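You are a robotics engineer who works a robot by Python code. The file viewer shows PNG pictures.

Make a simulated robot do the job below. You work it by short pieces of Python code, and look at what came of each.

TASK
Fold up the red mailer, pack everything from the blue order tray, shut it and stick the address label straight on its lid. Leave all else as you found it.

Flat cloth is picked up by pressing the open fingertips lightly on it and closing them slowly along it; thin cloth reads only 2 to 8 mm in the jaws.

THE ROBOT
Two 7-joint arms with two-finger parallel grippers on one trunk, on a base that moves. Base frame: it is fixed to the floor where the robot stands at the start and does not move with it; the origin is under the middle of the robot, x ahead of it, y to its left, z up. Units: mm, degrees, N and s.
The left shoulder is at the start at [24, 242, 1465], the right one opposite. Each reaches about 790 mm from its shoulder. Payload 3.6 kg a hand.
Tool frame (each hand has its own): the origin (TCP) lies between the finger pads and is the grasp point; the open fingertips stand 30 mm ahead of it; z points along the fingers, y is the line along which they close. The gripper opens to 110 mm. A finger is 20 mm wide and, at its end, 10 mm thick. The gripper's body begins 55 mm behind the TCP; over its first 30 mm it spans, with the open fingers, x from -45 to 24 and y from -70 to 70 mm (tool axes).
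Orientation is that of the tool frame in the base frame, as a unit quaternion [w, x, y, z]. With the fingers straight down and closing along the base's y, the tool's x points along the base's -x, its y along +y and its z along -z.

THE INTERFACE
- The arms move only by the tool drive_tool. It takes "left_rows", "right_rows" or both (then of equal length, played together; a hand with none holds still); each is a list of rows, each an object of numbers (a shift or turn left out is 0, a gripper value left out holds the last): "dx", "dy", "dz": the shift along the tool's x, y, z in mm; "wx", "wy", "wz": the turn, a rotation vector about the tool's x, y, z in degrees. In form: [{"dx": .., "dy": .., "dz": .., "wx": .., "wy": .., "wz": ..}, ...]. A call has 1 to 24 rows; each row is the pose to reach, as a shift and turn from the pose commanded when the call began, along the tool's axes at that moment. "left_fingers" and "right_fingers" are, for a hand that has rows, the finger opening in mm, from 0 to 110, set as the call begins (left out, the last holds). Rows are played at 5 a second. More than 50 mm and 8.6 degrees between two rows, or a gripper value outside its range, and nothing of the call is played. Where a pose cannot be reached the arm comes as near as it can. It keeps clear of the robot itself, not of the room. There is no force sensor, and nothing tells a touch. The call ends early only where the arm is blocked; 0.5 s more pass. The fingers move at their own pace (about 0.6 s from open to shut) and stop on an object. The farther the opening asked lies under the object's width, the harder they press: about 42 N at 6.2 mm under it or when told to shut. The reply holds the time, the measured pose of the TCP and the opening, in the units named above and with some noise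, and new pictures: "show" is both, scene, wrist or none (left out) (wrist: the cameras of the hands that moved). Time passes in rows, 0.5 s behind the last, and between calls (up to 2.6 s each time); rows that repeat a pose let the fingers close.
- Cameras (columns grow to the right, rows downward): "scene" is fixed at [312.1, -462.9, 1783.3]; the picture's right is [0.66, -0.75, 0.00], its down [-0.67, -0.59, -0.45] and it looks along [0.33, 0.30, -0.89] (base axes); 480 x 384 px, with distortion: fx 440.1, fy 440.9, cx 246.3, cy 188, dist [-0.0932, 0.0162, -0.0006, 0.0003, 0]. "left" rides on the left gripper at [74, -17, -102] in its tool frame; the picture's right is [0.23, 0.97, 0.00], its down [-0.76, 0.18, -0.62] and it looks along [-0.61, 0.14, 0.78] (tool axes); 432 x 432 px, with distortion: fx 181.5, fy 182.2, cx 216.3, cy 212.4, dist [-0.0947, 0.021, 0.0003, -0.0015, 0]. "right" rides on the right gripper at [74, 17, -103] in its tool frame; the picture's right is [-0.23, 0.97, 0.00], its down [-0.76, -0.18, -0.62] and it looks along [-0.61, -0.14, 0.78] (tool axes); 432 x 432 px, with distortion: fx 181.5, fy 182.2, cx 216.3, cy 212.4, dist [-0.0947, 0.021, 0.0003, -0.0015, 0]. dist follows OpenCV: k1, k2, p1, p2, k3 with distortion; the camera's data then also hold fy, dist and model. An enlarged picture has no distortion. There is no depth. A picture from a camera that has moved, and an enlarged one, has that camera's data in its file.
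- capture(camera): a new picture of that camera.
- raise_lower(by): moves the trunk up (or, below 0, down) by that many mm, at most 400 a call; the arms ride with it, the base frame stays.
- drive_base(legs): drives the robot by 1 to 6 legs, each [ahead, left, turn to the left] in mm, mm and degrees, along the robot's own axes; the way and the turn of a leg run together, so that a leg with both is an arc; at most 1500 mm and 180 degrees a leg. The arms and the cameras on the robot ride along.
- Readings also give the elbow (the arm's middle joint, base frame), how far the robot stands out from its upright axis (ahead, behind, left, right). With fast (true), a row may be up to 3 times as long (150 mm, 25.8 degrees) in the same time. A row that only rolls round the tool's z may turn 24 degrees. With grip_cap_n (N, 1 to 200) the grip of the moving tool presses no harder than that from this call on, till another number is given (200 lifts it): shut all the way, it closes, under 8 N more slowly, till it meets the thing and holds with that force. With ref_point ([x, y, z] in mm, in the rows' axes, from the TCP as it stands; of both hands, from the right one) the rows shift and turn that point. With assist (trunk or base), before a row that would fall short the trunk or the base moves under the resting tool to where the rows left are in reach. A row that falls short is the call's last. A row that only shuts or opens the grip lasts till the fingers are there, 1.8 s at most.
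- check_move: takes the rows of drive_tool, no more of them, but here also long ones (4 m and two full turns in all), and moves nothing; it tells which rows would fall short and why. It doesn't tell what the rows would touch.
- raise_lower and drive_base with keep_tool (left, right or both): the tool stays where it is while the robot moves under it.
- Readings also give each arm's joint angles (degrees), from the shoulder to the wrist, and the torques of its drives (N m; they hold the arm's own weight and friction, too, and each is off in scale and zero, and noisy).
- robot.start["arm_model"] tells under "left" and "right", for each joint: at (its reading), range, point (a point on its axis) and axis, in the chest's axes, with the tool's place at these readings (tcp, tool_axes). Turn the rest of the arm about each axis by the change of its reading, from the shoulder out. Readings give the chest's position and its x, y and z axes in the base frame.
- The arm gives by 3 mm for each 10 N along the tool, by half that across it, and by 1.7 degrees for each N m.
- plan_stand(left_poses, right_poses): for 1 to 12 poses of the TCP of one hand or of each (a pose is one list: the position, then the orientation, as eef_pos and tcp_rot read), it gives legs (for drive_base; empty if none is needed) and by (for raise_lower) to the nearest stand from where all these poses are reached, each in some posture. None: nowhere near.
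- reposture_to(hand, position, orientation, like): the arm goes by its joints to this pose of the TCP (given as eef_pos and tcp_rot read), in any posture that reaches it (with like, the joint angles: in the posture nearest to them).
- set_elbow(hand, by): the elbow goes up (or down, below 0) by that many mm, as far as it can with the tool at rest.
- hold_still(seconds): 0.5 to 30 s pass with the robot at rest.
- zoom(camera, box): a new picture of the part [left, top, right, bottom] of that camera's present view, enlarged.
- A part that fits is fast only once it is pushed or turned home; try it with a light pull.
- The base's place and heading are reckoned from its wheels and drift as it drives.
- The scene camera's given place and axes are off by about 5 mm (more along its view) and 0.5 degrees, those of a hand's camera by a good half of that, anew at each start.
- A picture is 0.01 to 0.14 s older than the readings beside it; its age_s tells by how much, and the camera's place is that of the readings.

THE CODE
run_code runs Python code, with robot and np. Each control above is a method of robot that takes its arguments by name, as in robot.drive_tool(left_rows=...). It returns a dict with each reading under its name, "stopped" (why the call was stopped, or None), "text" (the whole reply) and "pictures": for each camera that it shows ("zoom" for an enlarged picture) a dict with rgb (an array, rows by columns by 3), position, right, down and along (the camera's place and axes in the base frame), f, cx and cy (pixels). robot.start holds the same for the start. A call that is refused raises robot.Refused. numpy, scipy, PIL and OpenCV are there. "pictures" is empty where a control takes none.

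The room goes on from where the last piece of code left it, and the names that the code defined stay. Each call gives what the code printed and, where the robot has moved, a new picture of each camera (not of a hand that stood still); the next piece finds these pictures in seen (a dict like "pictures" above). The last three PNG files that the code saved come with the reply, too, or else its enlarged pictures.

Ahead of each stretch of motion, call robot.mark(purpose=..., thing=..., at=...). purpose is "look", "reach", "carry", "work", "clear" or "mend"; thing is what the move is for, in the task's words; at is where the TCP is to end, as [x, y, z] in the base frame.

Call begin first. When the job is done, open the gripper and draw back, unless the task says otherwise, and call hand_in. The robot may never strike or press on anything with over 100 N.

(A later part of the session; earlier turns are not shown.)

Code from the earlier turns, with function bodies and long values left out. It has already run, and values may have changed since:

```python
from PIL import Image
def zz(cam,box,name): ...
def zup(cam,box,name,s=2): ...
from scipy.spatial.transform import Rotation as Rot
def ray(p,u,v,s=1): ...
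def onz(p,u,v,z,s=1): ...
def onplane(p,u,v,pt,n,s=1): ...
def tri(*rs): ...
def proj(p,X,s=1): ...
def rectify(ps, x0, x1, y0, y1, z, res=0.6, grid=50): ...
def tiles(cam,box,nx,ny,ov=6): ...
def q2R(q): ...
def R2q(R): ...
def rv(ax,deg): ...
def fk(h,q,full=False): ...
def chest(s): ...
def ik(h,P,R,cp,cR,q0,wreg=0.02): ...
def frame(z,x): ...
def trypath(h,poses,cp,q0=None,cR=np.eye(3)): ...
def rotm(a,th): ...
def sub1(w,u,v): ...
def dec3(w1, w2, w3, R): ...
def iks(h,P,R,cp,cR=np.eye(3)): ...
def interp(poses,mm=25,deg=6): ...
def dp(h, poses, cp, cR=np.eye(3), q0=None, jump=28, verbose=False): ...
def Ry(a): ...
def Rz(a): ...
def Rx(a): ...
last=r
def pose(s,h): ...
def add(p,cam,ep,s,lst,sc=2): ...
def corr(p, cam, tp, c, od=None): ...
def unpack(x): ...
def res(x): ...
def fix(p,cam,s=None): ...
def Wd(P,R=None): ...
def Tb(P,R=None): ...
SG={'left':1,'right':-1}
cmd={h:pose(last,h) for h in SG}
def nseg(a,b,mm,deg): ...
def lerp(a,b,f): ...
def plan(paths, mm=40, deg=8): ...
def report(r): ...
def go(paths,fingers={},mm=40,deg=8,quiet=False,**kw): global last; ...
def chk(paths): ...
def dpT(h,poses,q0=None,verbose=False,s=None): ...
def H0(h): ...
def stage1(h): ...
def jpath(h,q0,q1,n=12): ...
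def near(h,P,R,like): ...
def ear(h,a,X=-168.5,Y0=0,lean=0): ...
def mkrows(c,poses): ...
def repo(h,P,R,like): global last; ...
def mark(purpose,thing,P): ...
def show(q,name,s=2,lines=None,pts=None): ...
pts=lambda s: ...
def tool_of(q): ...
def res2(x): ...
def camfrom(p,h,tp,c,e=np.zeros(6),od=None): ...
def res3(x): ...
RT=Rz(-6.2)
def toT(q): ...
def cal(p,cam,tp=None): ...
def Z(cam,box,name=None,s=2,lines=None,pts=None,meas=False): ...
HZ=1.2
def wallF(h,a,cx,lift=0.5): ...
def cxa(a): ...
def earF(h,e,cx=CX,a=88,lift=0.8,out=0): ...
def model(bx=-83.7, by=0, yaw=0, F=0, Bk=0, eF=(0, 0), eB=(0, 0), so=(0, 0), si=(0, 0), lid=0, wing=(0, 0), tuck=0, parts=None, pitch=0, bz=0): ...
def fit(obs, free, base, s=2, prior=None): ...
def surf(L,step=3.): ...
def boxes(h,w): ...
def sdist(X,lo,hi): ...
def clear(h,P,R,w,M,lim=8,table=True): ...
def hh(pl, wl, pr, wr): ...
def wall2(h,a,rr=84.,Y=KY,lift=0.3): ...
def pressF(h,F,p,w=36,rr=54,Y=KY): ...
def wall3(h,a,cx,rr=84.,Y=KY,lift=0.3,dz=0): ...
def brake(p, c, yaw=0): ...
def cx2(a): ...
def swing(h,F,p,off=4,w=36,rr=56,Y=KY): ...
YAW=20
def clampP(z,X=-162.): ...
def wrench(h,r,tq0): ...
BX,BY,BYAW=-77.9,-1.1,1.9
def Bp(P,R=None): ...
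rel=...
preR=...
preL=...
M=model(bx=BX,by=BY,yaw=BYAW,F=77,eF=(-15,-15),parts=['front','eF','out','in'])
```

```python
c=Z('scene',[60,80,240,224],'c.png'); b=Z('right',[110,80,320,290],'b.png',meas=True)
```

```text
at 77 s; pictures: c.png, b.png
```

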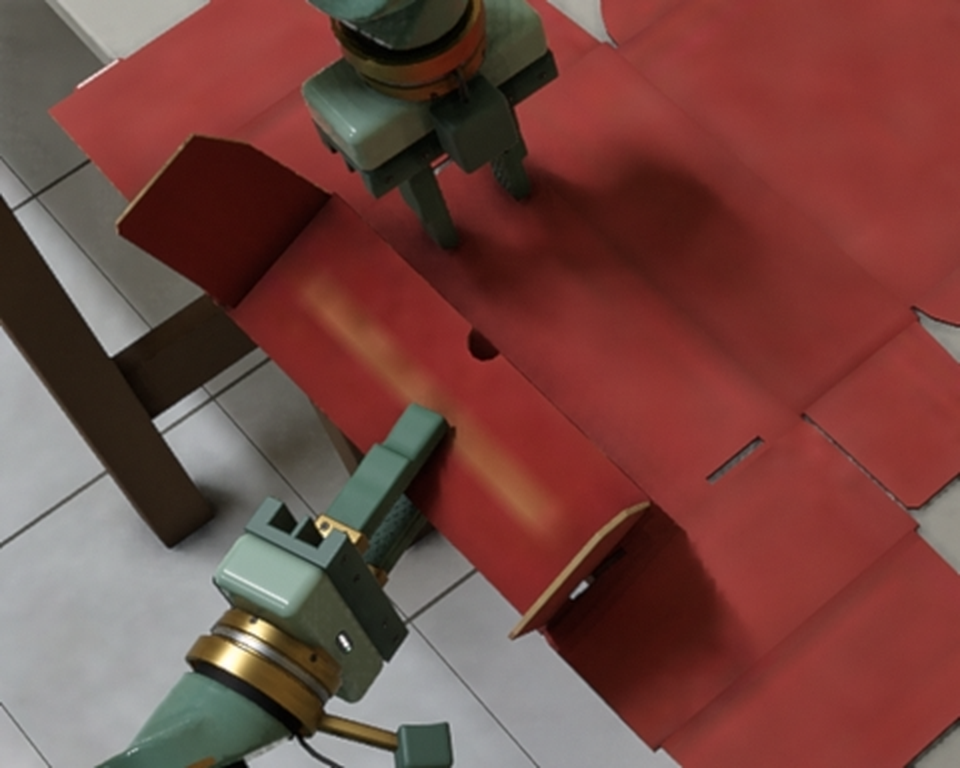

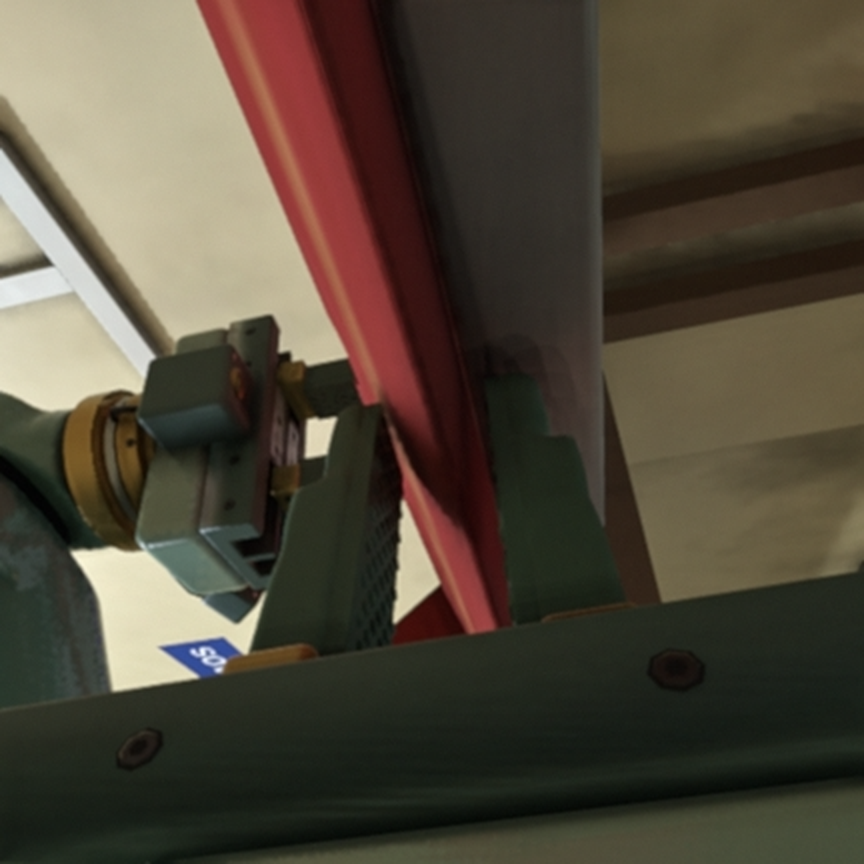

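```python
mark('clear','red mailer: front fold',rel[-1][0])
r=go({'right':rel},fingers={'right':50},mm=30,grip_cap_n=35)
c0=Z('scene',[60,80,240,224],'b.png')
mark('reach','red mailer: side panels',preL[-1][0])
preR=[(np.array([-246,-215,4.]),Rz(6)@H0('right')),(np.array([-232,-266,1.2]),Rz(BYAW)@H0('right')),(np.array([-215,-270,1.2]),Rz(BYAW)@H0('right')),(np.array([-205,-270,1.2]),Rz(BYAW)@H0('right'))]
preL[-1]=(np.array([-215,270,1.2]),Rz(BYAW)@H0('left')); preL[-2]=(np.array([-218,272,50.]),Ry(25)@H0('left'))
r=go({'right':preR,'left':preL},fingers={'left':40,'right':40},mm=40,deg=8.4)
c=Z('scene',[50,60,270,236],'c.png')
TS=[cal(p,'scene') for p in tiles('scene',[60,30,320,250],2,2)]
Image.fromarray(rectify(TS,-220,360,-320,320,2.4,0.6,50)).save('a.png')
```

```text
rows 7 t 79.5
left [-36.2  85.9  32.7] err [-1.2  0.9  2.9] 0.3deg grip 36.0 q [  51.    9.  -63.   61.   75. -100.  -15.] tq [15.9 -1.   2.   2.4 -0.1  0.1  0. ]
right [-239.8 -138.7   10.9] err [0.2 1.3 0.9] 0.0deg grip 49.9 q [ 13.  35. -90.  86. -66. -89.  66.] tq [ 2.6  2.6  0.1  1.8 -0.9 -1.  -0.1]
rows 15 t 83.0
left [-216.8  270.9    0.2] err [-1.8  0.9 -1. ] 0.2deg grip 39.7 q [ -3.  38. -62.  82. -75. -82.  73.] tq [ 3.5  3.7  0.8  3.5 -0.5 -0.5 -0. ]
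right [-205.2 -270.    -0.2] err [-0.2 -0.  -1.4] 0.3deg grip 40.1 q [ 11.  43. -83.  81. -62. -92.  79.] tq [ 3.5  5.8  0.3  1.  -0.9 -0.9 -0.1]
at 83 s; pictures: scene, right, left, b.png, c.png, a.png
```

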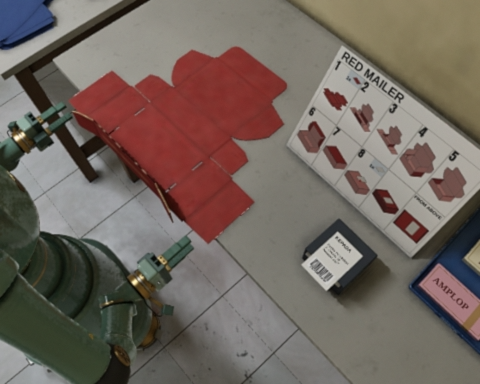

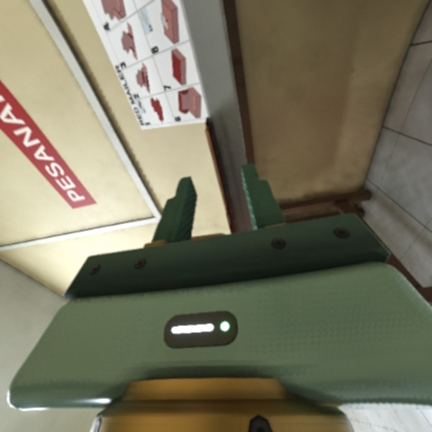

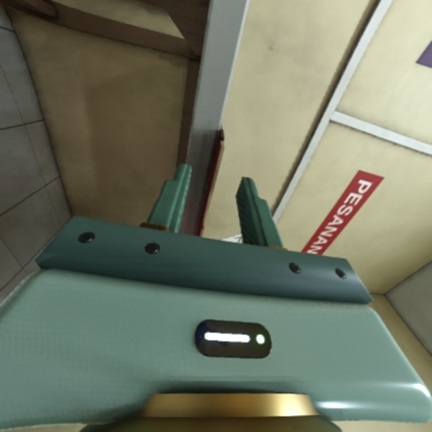

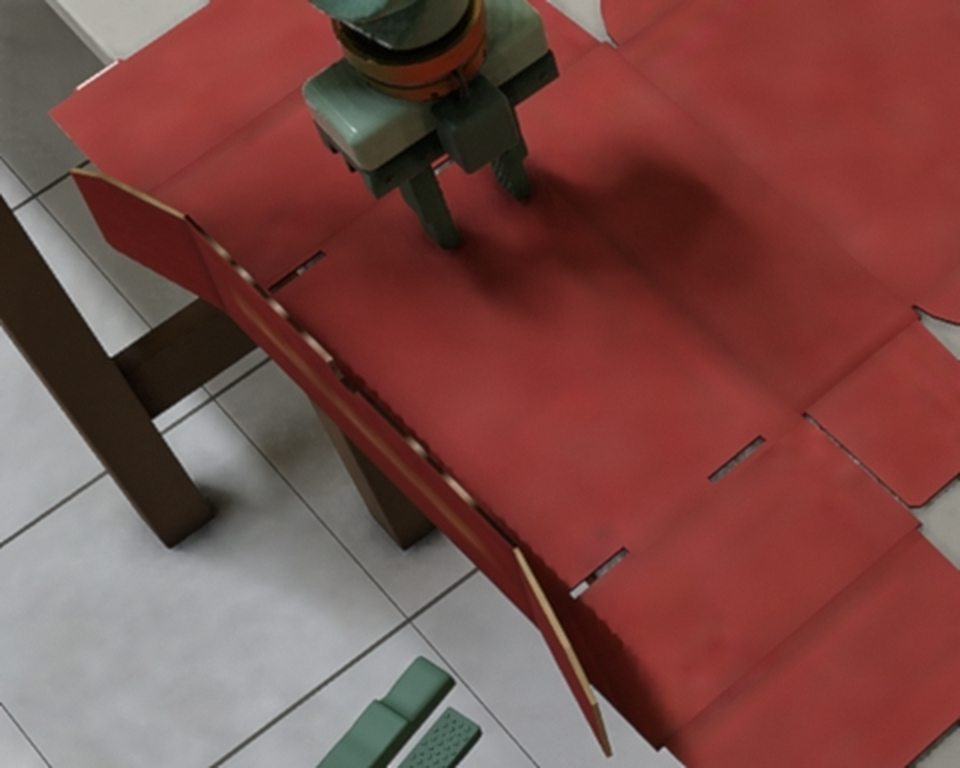

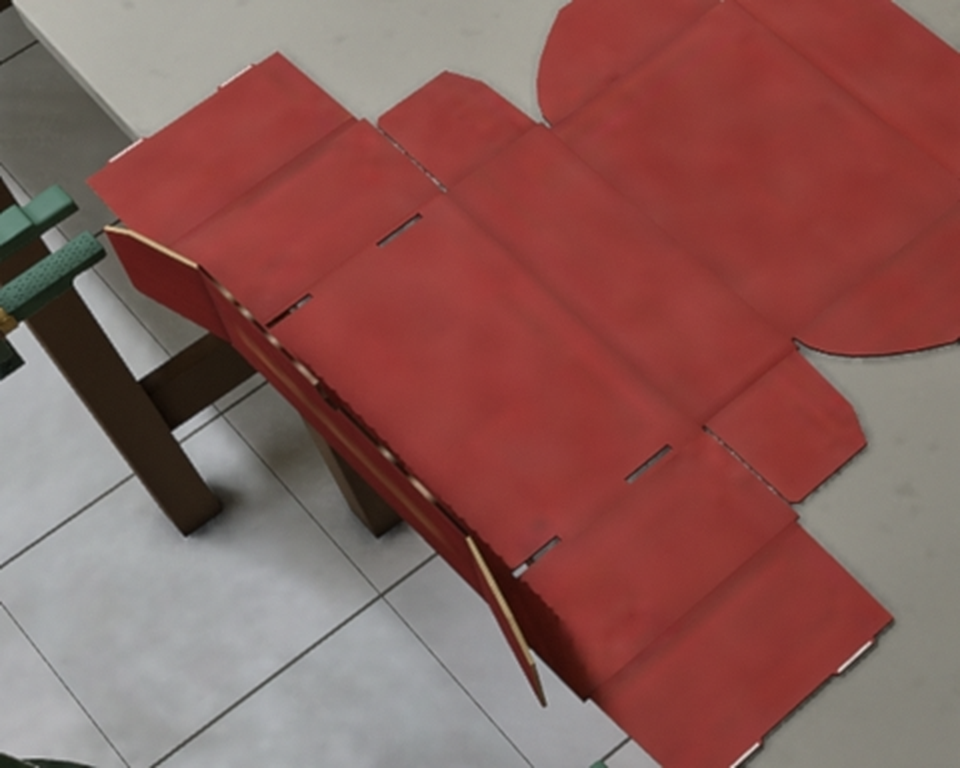

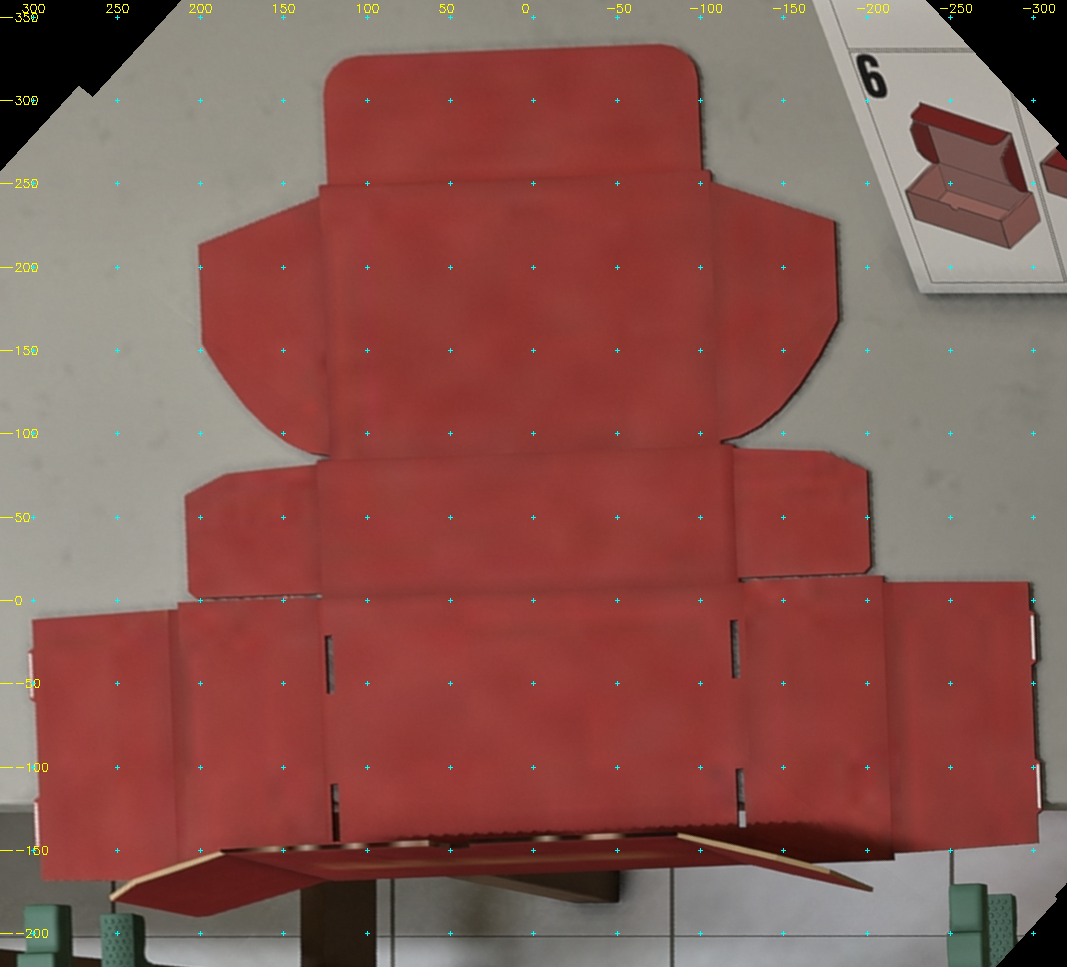

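```python
obs=[(c,'eFR',3,543,704),(c,'eFR',4,531,660),(c,'eFL',3,106,229),(c,'eFL',4,128,231),(c,'front',1,471,538),(c,'front',2,200,266),(c,'outR',2,799,517),(c,'outL',2,367,119),(c,'inL',1,86,181),(c,'inL',10,277,52),(c,'inR',10,893,620),(c,'outR',1,585,700)]
kw=fit(obs,['bx','by','yaw','F','eF0','eF1'],dict(bx=-78,by=0,yaw=2,F=92,eF=(-20,-20)))
M=model(**kw); print(M['inL'][:2],M['inR'][:2])
a=Z('left',[150,80,290,220],'a.png',lines=[M['inL']]); b=Z('right',[150,80,290,220],'b.png',lines=[M['inR']])
```

```text
{'bx': -78.4, 'by': -6.6, 'yaw': 2.4, 'F': 89.7, 'eF0': -10.3, 'eF1': -15.5} res [ -9. -27. -20. -28.   5.   3.   5.   9.  -3.   9.  -3.  12.   7.   5.   1.   5.   3.   7.   3.   6.   8.   4.   7.   8.]
[[-168.3  207.2    1.2]
 [-168.9  288.8    1.2]] [[-149.9 -227.2    1.2]
 [-143.7 -308.6    1.2]]
at 83 s; pictures: a.png, b.png
```

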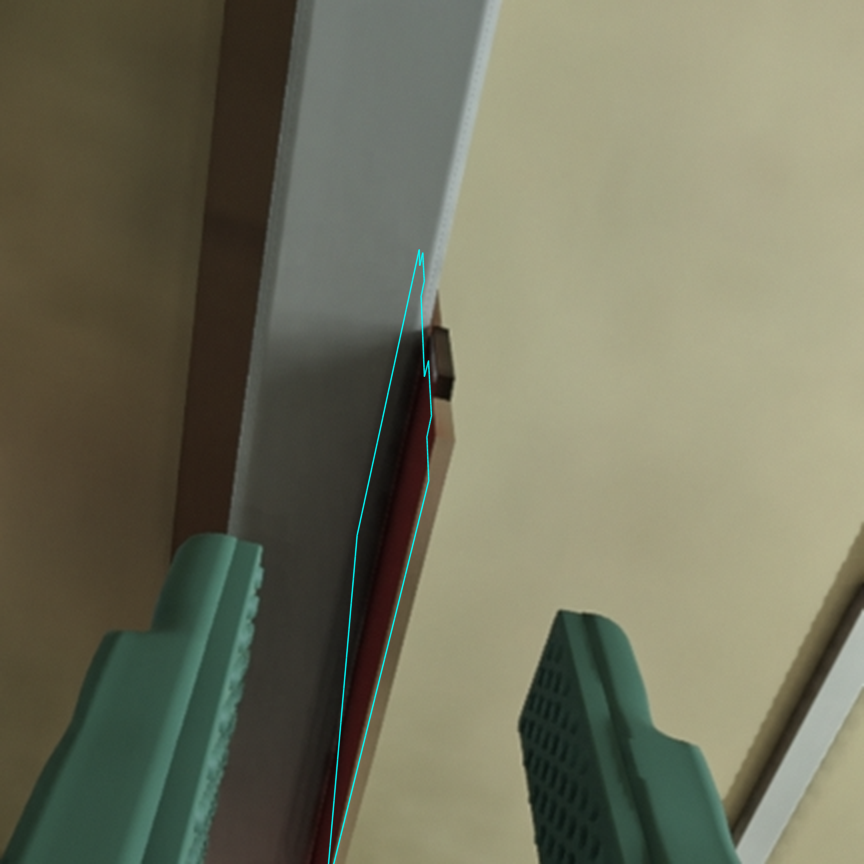

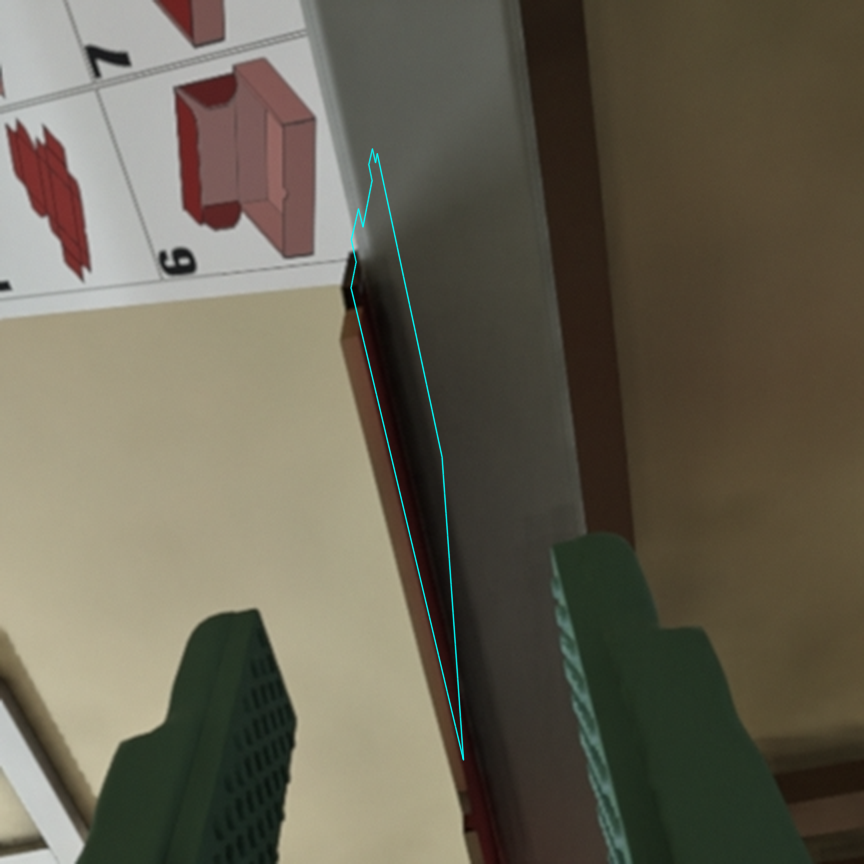

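```python
obs=[(c,'eFR',2,543,704),(c,'eFR',3,531,660)]+obs[2:]+[(a,'inL',1,446,438),(b,'inR',1,349,339)]
kw=fit(obs,['bx','by','yaw','F','eF0','eF1'],dict(bx=-78,by=0,yaw=2,F=92,eF=(-20,-20)))
M=model(**kw); print(M['inL'][:2],M['inR'][:2])
print(onplane(a,446,438,M['inL'][1],[1,0,0],2),onplane(b,349,339,M['inR'][1],[1,0,0],2))
```

```text
{'bx': -79.0, 'by': -0.9, 'yaw': 2.1, 'F': 94.1, 'eF0': -15.4, 'eF1': -14.6} res [ 1.  3.  2.  3. -2. -1.  2.  1. -3. -4.  0. -1. -1.  1. -3. -0. -0.  1.  0.  1. -1. -0. -2.  3. -7. -2. 12. -3.]
[[-167.8  213.3    1.2]
 [-168.   295.     1.2]] [[-151.7 -221.2    1.2]
 [-145.9 -302.6    1.2]]
[-168.   294.9    2.3] [-145.9 -302.6    3. ]
at 83 s; pictures: none, as the robot has not moved
```

```python
BX,BY,BYAW=-79.0,-0.9,2.1
G={'left':(np.array([-160,268,2.2]),Rz(BYAW)@H0('left')),'right':(np.array([-156.8,-272,2.2]),Rz(BYAW)@H0('right'))}
GB={h:(Rz(-BYAW)@(G[h][0]-[BX,BY,2.2])-[84.3,0,0]+[0,0.3*SG[h],0],H0(h)) for h in SG}   # in box axes from the back crease
def flip(h,p,cx,cz,yaw=0,cy=0):
    R=Rz(yaw)@Ry(p); return (np.array([cx,cy,cz])+R@GB[h][0],R@GB[h][1])
c0x,c0y=Bp([84.3,0,0])[:2]
up=[(p,c0x-(c0x+115)*p/97,2.4,BYAW*max(0,1-p/50),c0y*max(0,1-p/50)) for p in [3,9]+list(np.linspace(17,97,11))]
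brk=[(97,-140,0),(97,-156,-12),(97,-163,-27),(97,-166,-38)]
for h in SG: chk({h:[G[h]]+[flip(h,*u) for u in up[1::2]+brk]+[flip(h,70,-140,3),flip(h,35,-70,3),flip(h,0,-7.7,2.2)]})
mark('reach','red mailer: side panels',G['left'][0])
r=go({h:[G[h]] for h in SG},mm=20)
r=go({h:[G[h]] for h in SG},fingers={'left':0,'right':0},grip_cap_n=35)
```

```text
every row is in reach
every row is in reach
rows 3 t 84.1
left [-160.9  269.5    1.7] err [-0.9  1.5 -0.5] 0.3deg grip 39.7 q [  4.  36. -62.  78. -74. -76.  70.] tq [ 5.2  3.6  1.6  3.5 -0.5 -0.5 -0. ]
right [-157.2 -272.5    1.1] err [-0.4 -0.5 -1.1] 0.1deg grip 40.1 q [ 16.  41. -82.  77. -62. -85.  78.] tq [ 5.2  6.7  0.8  1.  -0.6 -0.9 -0.1]
rows 1 t 85.7
left [-162.   269.9    2.4] err [-2.   1.9  0.2] 0.4deg grip 2.1 q [  4.  36. -61.  78. -75. -76.  70.] tq [ 5.2  2.9  1.1  2.3 -0.3 -0.1 -0. ]
right [-156.7 -273.3    1.9] err [ 0.1 -1.3 -0.3] 0.2deg grip 1.9 q [ 16.  41. -82.  77. -62. -86.  78.] tq [ 3.9  6.2  0.7  0.7 -0.6 -0.9 -0.1]
at 86 s; pictures: scene, right, left
```

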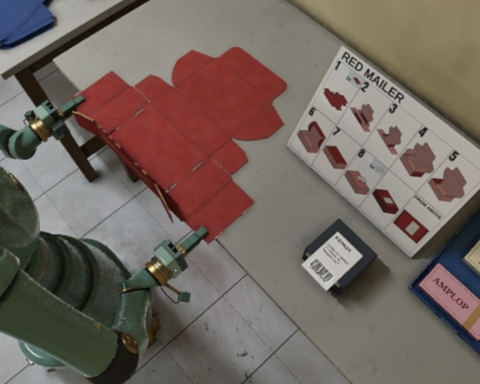

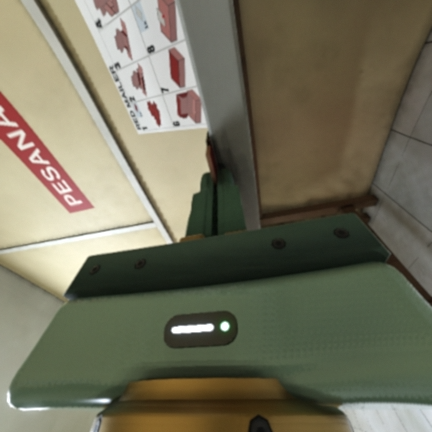

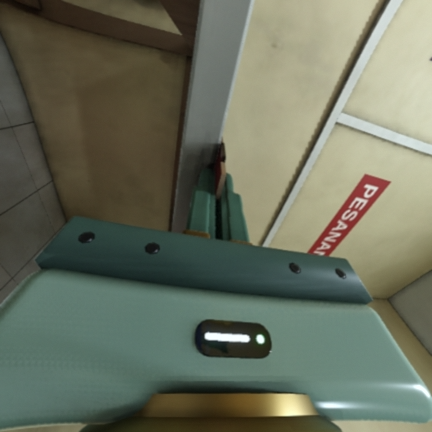

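```python
mark('work','red mailer: back wall',flip('left',97,-115,2.4)[0])
r=go({h:[flip(h,*u) for u in up] for h in SG},mm=45,deg=8.4)
def modelP(p,cx,cz,**k):
    ctr=np.array([cx,0,cz])+Ry(p)@[-84.3,0,0]
    return model(bx=ctr[0],bz=ctr[2]-HZ,pitch=p,**k)
c=Z('scene',[40,40,290,240],'c.png',lines=modelP(97,-115,1.2,Bk=97,F=94,eF=(-15,-15),parts=['back','lid','floor','front','eB','in']).values())
```

```text
rows 13 t 88.8
left [-96.6 271.7 158.7] err [-0.5 -0.3  2.1] 0.6deg grip 2.1 q [  54.   46.  -58.   98.  109. -122.   -4.] tq [13.1  4.5  3.5  1.3 -0.1 -0.4 -0.1]
right [ -92.4 -266.1  173.4] err [1.6 2.2 0.3] 0.8deg grip 1.9 q [  68.   50.  -75.   99.  113. -110.   -8.] tq [10.5  6.3  2.8 -0.6 -0.5 -1.  -0.1]
at 89 s; pictures: scene, right, left, c.png
```

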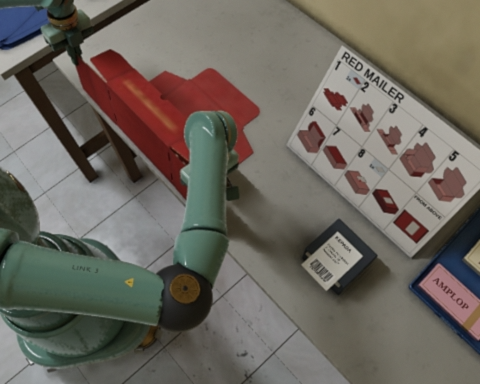

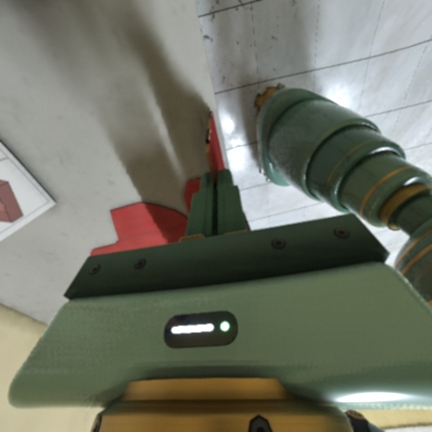

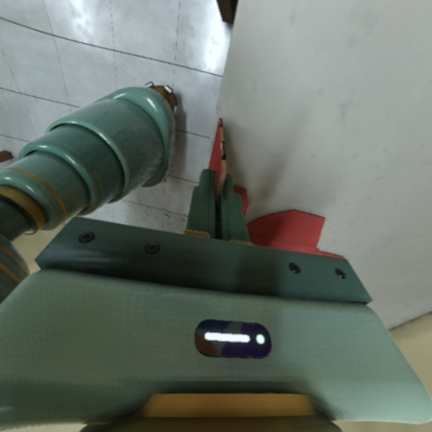

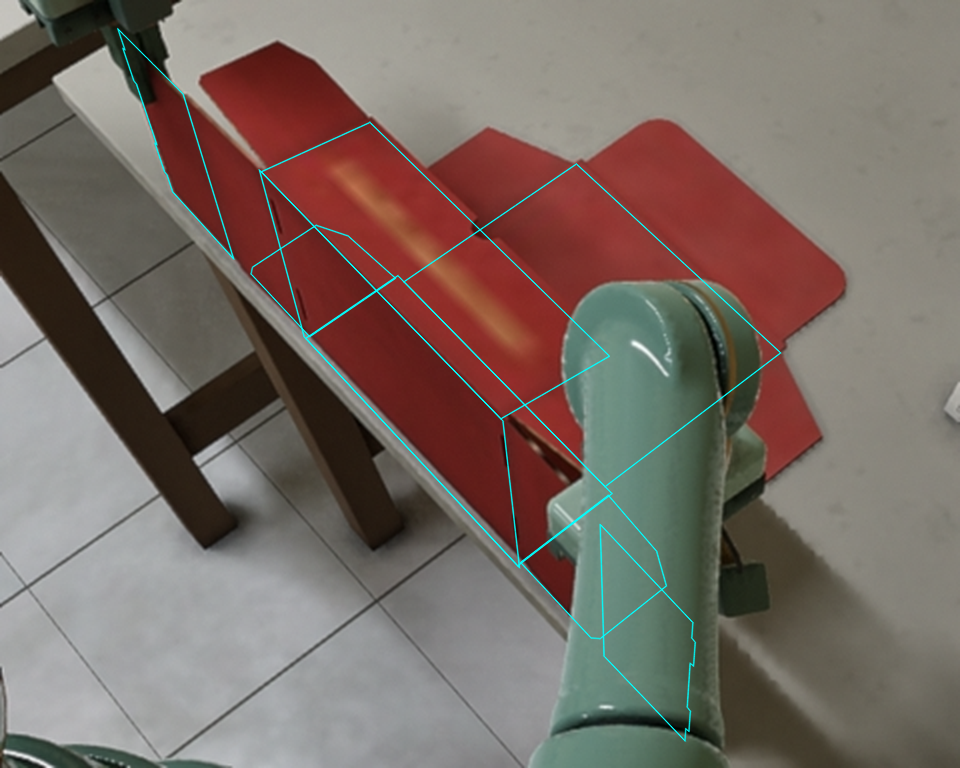

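```python
tq0={h:last[h+'_joint torques'] for h in SG}
mark('work','red mailer: back wall',flip('left',97,-166,-38)[0])
r=go({h:[flip(h,*u) for u in brk] for h in SG},mm=14,deg=8.4)
for h in SG: wrench(h,last,tq0[h])
c=Z('scene',[40,40,290,240],'c.png',lines=modelP(97,-166,-39,Bk=138,F=94,eF=(-15,-15),parts=['back','lid','floor','front','eB','tuck','wing']).values())
```

```text
time: 90.6
left_eef_pos: [584.0, 409.5, 938.0]
left_tcp_rot: [-0.017, 0.744, 0.668, -0.015]
left_grip_width: 2.1
left_joint angles: [49.5, 51.8, -57.9, 110.8, 104.6, -117.1, -0.1]
left_joint torques: [12.8, 2.07, 3.83, 2.38, 0.3, 0.3, -0.11]
left_elbow: [411.2, 633.6, 1119.5]
right_eef_pos: [531.3, -125.3, 953.3]
right_tcp_rot: [-0.016, -0.668, 0.744, 0.024]
right_grip_width: 1.8
right_joint angles: [65.3, 56.6, -75.4, 111.2, 107.8, -106.0, -3.1]
right_joint torques: [8.51, 2.12, 2.31, 0.38, 0.99, 0.34, -0.14]
right_elbow: [326.0, -318.9, 1171.1]
left joints allow a turn about the tool's z of: [190.0, -170.0]
right joints allow a turn about the tool's z of: [180.0, -170.0]
trunk travel left (down, up): [-381.0, 382.0]
robot x, y, heading: [153.6, 187.0, -5.8]
stands out: [473.0, 299.0, 547.0, 557.0]
chest position: [182.9, 184.3, 1265.6]
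chest axes: [[0.9908, -0.1044, -0.0863], [0.1048, 0.9945, 0.0], [0.0858, -0.009, 0.9963]]
stopped in row 7 (left hand): the arm was blocked; the commanded pose is now the measured one
left [-134.5  271.3  158.7] err [12.6 -0.7 42.5] 4.4deg grip 2.1 q [  50.   52.  -58.  111.  105. -117.   -0.] tq [12.8  2.1  3.8  2.4  0.3  0.3 -0.1]
right [-129.1 -266.1  174. ] err [15.9  2.3 41.3] 3.8deg grip 1.8 q [  65.   57.  -75.  111.  108. -106.   -3.] tq [ 8.5  2.1  2.3  0.4  1.   0.3 -0.1]
STOPPED stopped in row 7 (left hand): the arm was blocked; the commanded pose is now the measured one
Traceback (most recent call last):
  File "code61", line 3, in <module>
    r=go({h:[flip(h,*u) for u in brk] for h in SG},mm=14,deg=8.4)
  File "code15", line 38, in go
    print(r['text']); report(r); raise RuntimeError('stopped')
                                 ^^^^^^^^^^^^^^^^^^^^^^^^^^^^^
RuntimeError: stopped
at 91 s; pictures: scene, right, left
```

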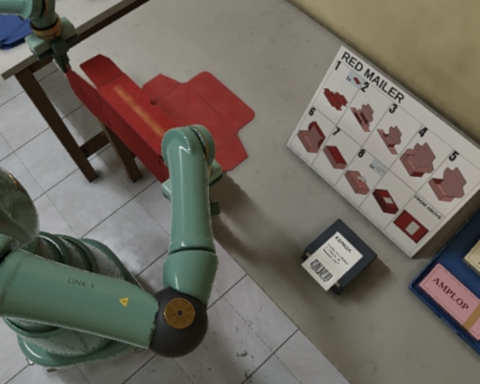

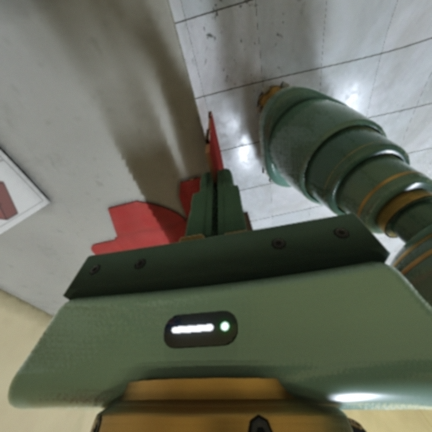

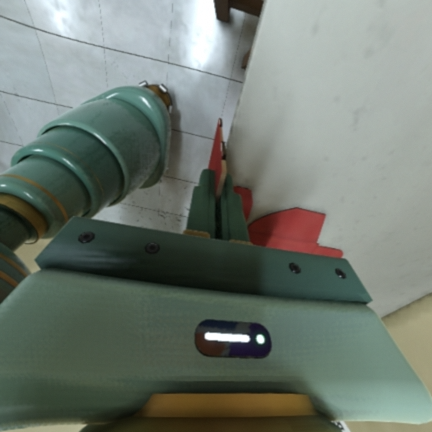

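```python
cmd={h:pose(last,h) for h in SG}
for h in SG:
    P,R=Tb(*cmd[h]); Rf=R@GB[h][1].T; print(h,P-Rf@GB[h][0],Rot.from_matrix(Rf).as_euler('yxz',degrees=True))
Mx=modelP(93,-141,2,Bk=93,F=94,eF=(-15,-15),parts=['back','lid','floor','front','eB','tuck','wing','in'])
c=Z('scene',[40,40,290,240],'c.png',lines=Mx.values())
a=Z('left',[160,90,340,270],'a.png',lines=[Mx[k] for k in('inL','eBL','wingL')]); b=Z('right',[90,90,270,270],'b.png',lines=[Mx[k] for k in('inR','eBR','wingR')])
```

```text
left [-141.3   -0.7    3.4] [92.6  0.   0. ]
right [-139.     3.7    4.5] [93.3  0.5  0. ]
at 91 s; pictures: c.png, a.png, b.png
```

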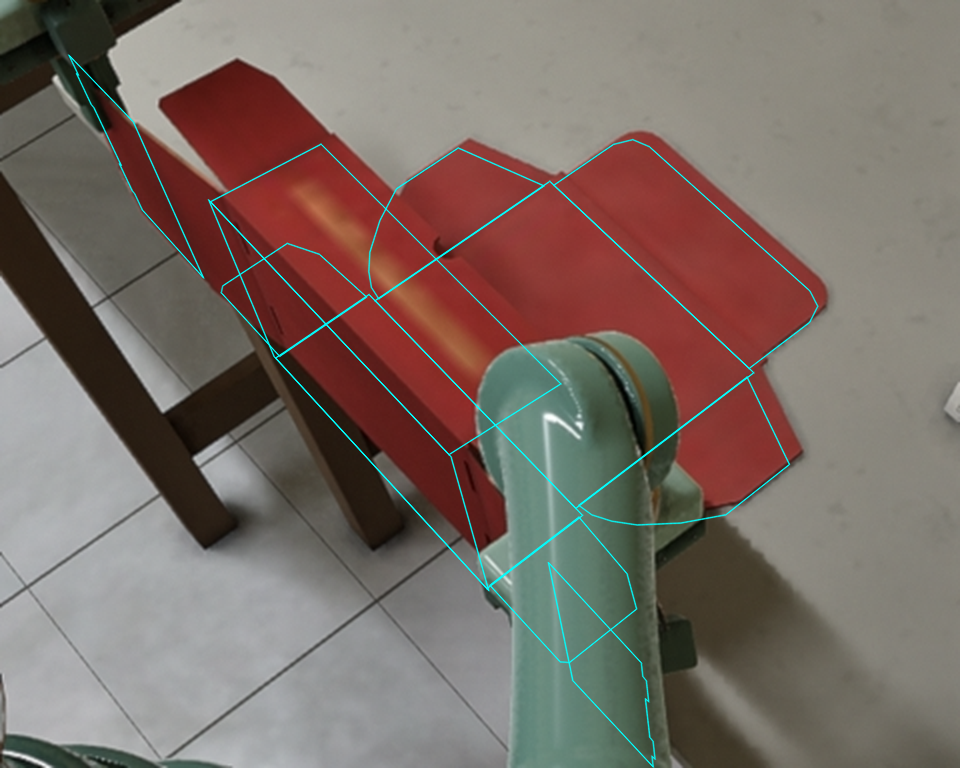

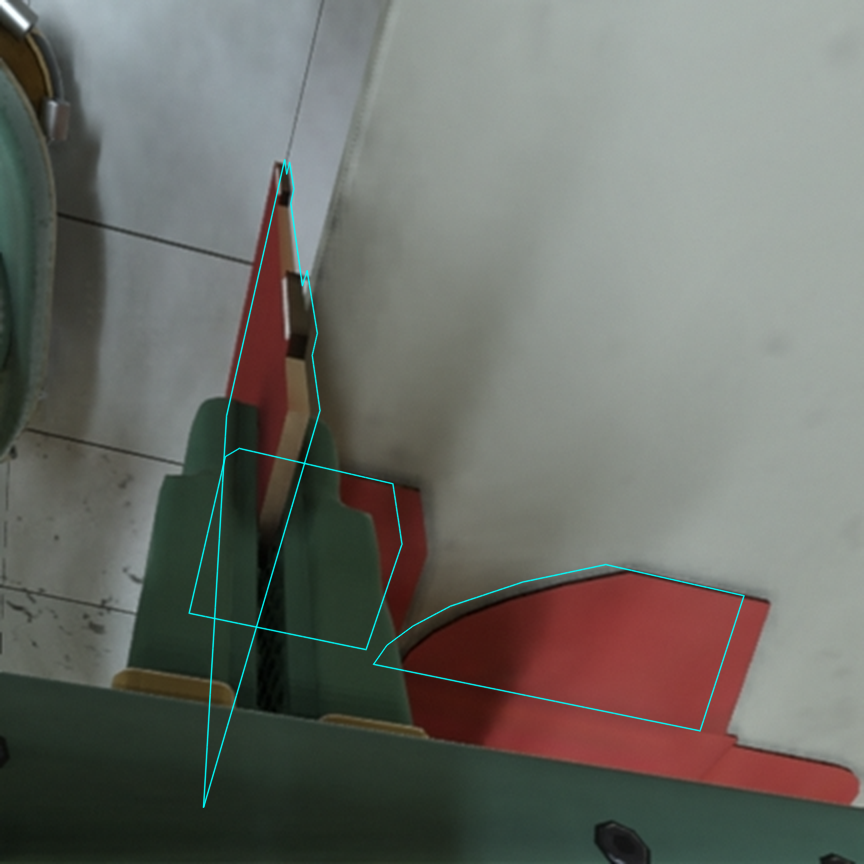

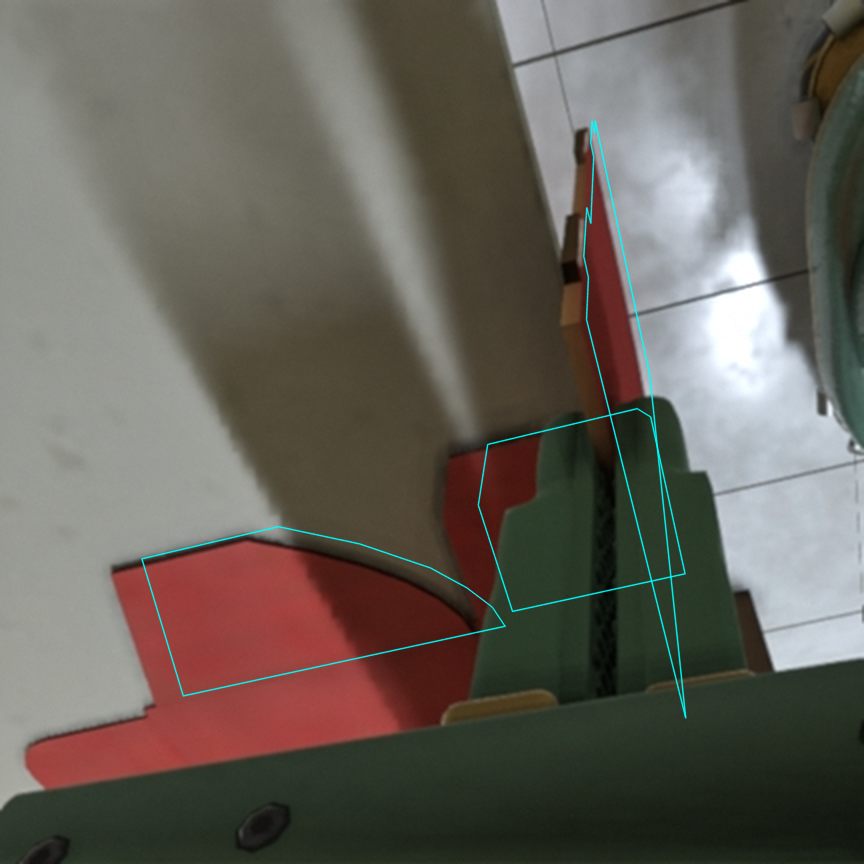

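```python
mark('mend','red mailer: back wall',flip('left',95,-174,8)[0])
r=go({h:[flip(h,94,-143,9),flip(h,95,-174,8)] for h in SG},mm=14,deg=8.4)
Mx=modelP(95,-174,7,Bk=92,F=94,eF=(-15,-15),parts=['back','lid','floor','front','eB','tuck','wing','in'])
c=Z('scene',[40,40,290,240],'c.png',lines=Mx.values())
a=Z('left',[160,90,340,270],'a.png',lines=[Mx[k] for k in('inL','eBL','wingL')]); b=Z('right',[90,90,270,270],'b.png',lines=[Mx[k] for k in('inR','eBR','wingR')])
```

```text
rows 4 t 92.0
left [-159.4  270.6  161.6] err [ 1.1 -1.4 -1.2] 0.7deg grip 2.1 q [  49.   54.  -60.  114.  108. -118.    3.] tq [14.5  3.5  4.6  1.7 -0.  -0.2  0. ]
right [-161.4 -268.2  179.3] err [-2.4  0.2 -0. ] 0.8deg grip 1.6 q [  65.   60.  -77.  116.  110. -107.    0.] tq [10.   4.2  3.1 -0.2  0.1 -0.5 -0.1]
at 92 s; pictures: scene, right, left, c.png, a.png, b.png
```

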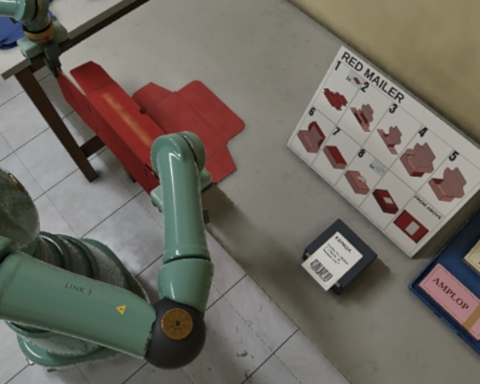

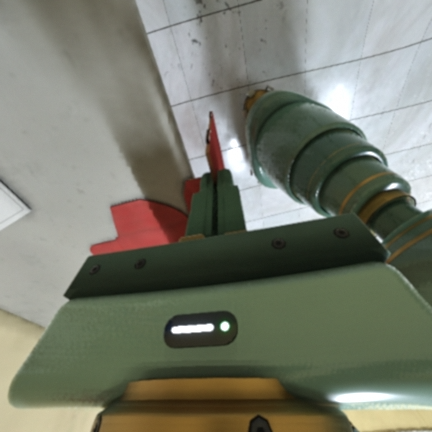

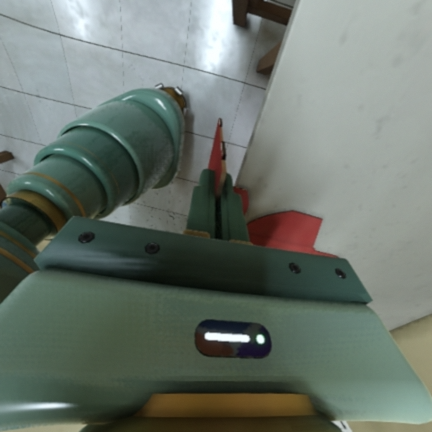

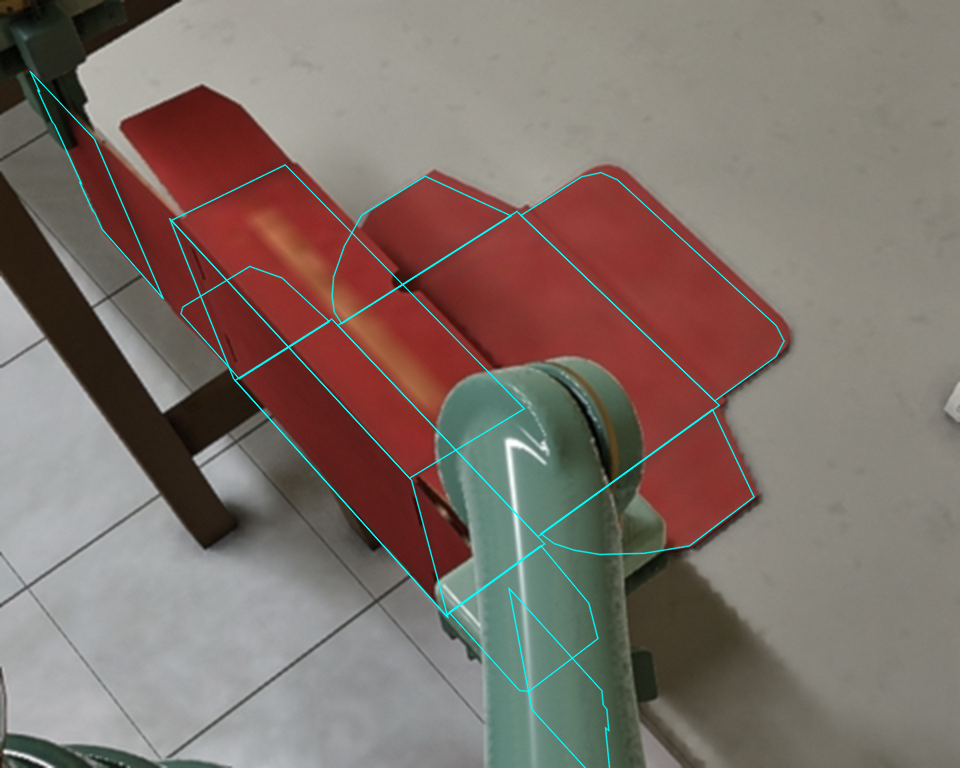

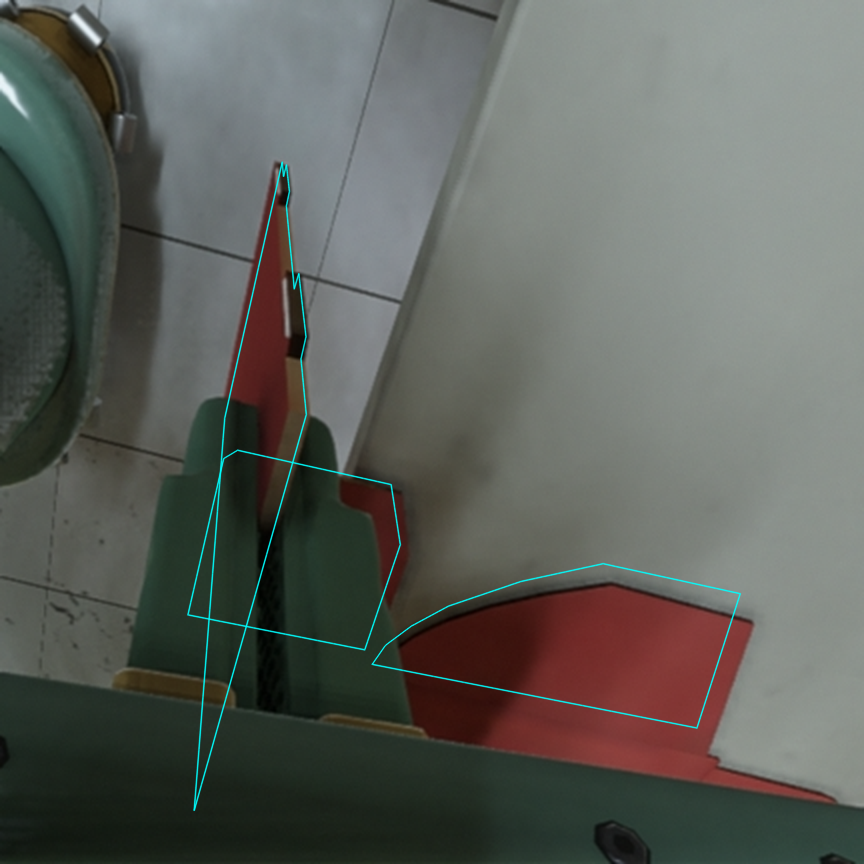

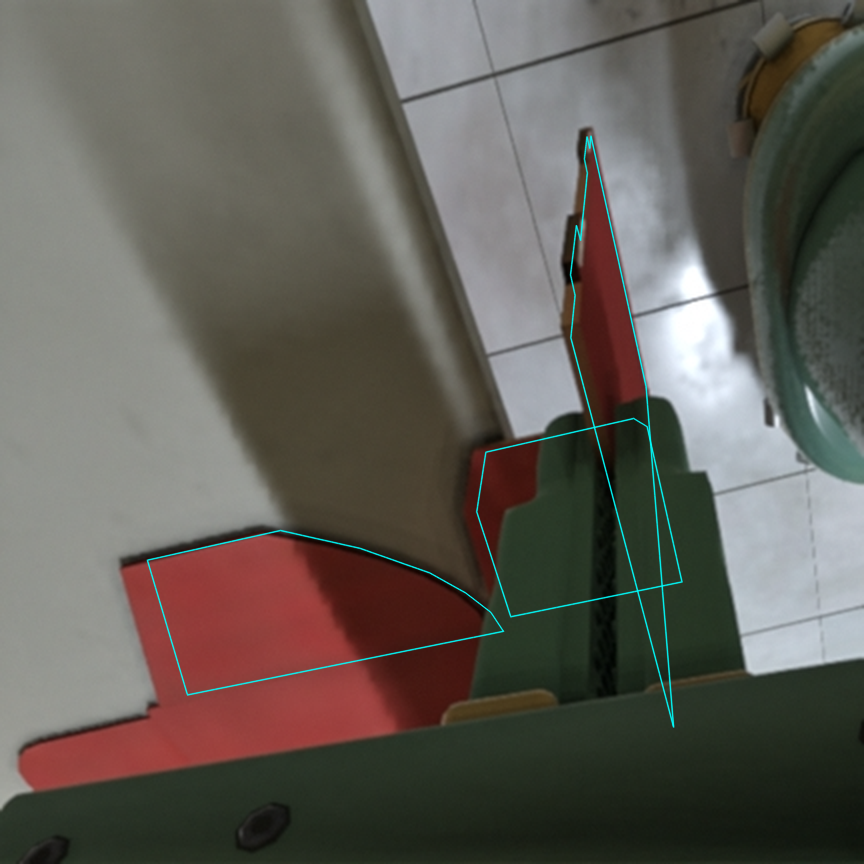

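```python
tq0={h:last[h+'_joint torques'] for h in SG}
mark('work','red mailer: back wall',flip('left',97,-166,-24)[0])
r=go({h:[flip(h,96,-172,-8),flip(h,97,-166,-24)] for h in SG},mm=9,deg=8.4)
for h in SG: wrench(h,last,tq0[h])
Mx=modelP(97,-168,-25,Bk=125,F=94,eF=(-15,-15),parts=['back','lid','floor','front','eB','tuck','wing','in'])
c=Z('scene',[40,40,290,240],'c.png',lines=Mx.values())
```

```text
rows 5 t 93.5
left [-146.4  272.   129. ] err [ 0.6 -0.  -1.2] 1.0deg grip 2.1 q [  48.   50.  -60.  107.  105. -116.   -3.] tq [15.6  2.9  4.8  1.9 -0.3  0.   0.1]
right [-148.  -268.3  144.4] err [-3.   0.1 -2.3] 1.2deg grip 1.6 q [  62.   56.  -77.  109.  108. -105.   -5.] tq [10.3  4.2  3.1  0.2  0.1 -0.3 -0.1]
force on tip [-2.5  1.1  1. ] resid [ 0.5  0.  -0.3  0.3 -0.  -0.   0.1]
force on tip [-0.4 -1.  -0. ] resid [ 0.2  0.4 -0.1  0.3 -0.   0.  -0. ]
at 93 s; pictures: scene, right, left, c.png
```

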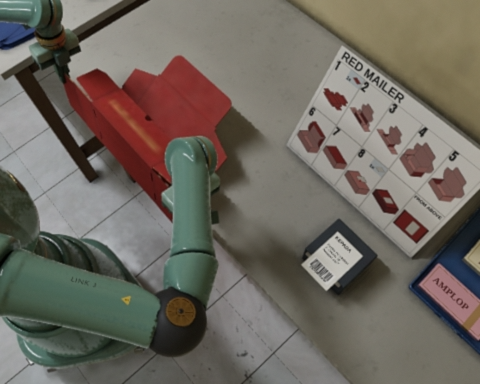

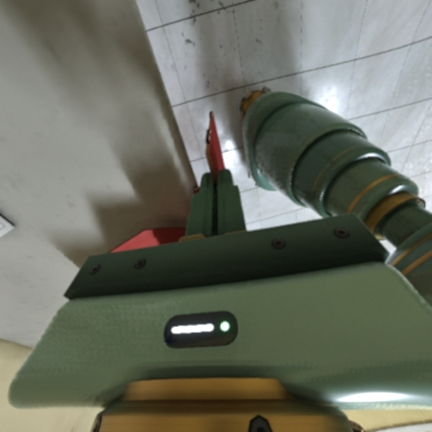

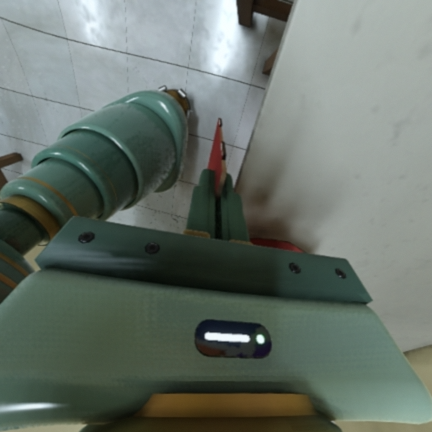

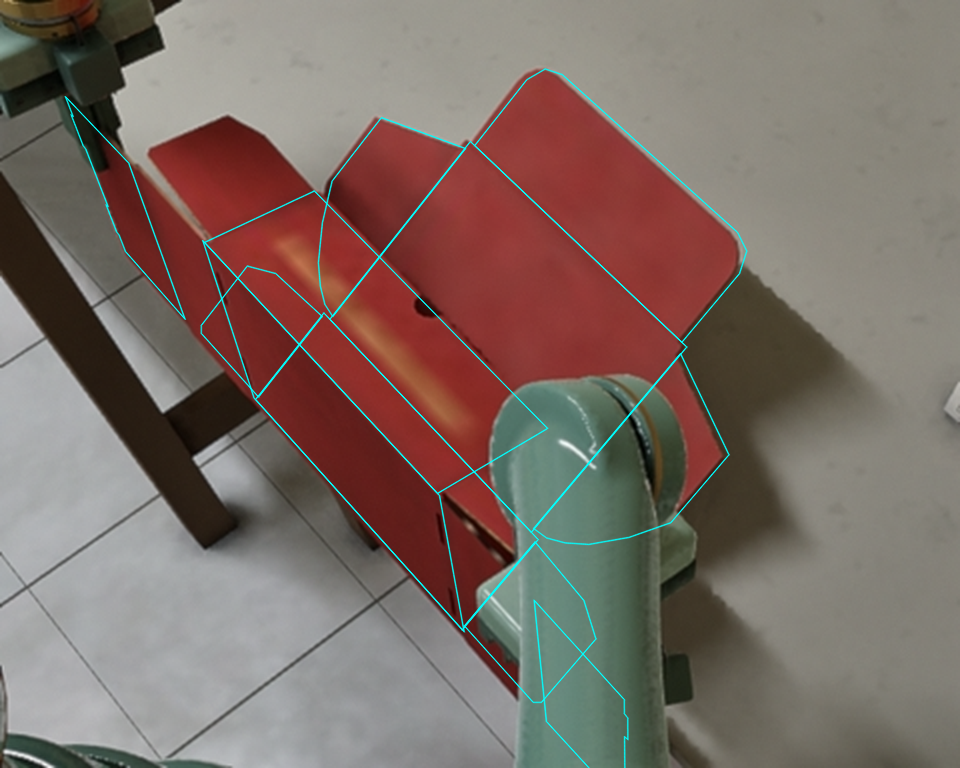

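```python
mark('work','red mailer: back wall',flip('left',97,-160,-42)[0])
r=go({h:[flip(h,97,-163,-34),flip(h,97,-160,-42)] for h in SG},mm=6,deg=8.4)
for h in SG: wrench(h,last,tq0[h])
Mx=modelP(97,-163,-42,Bk=142,F=94,eF=(-15,-15),parts=['back','lid','floor','front','eB','tuck','wing','in'])
c=Z('scene',[40,40,290,240],'c.png',lines=Mx.values())
```

```text
rows 4 t 94.6
left [-143.6  270.8  117.3] err [-2.5 -1.2  5.1] 1.9deg grip 2.2 q [  47.   49.  -60.  104.  104. -115.   -6.] tq [11.9  3.1  2.9 -0.3 -1.4  0.3  0.6]
right [-145.6 -268.2  131. ] err [-6.5  0.2  2.3] 1.6deg grip 1.6 q [  61.   54.  -77.  106.  107. -104.   -8.] tq [ 8.4  3.5  2.2 -1.3 -1.2  0.1  0.2]
force on tip [-8.   1.9 15.9] resid [-0.3  1.  -0.   0.3 -0.   0.   0.5]
force on tip [-7.1 -1.8 11.7] resid [-0.3  0.6 -0.1  0.7 -0.   0.   0.2]
at 95 s; pictures: scene, right, left, c.png
```

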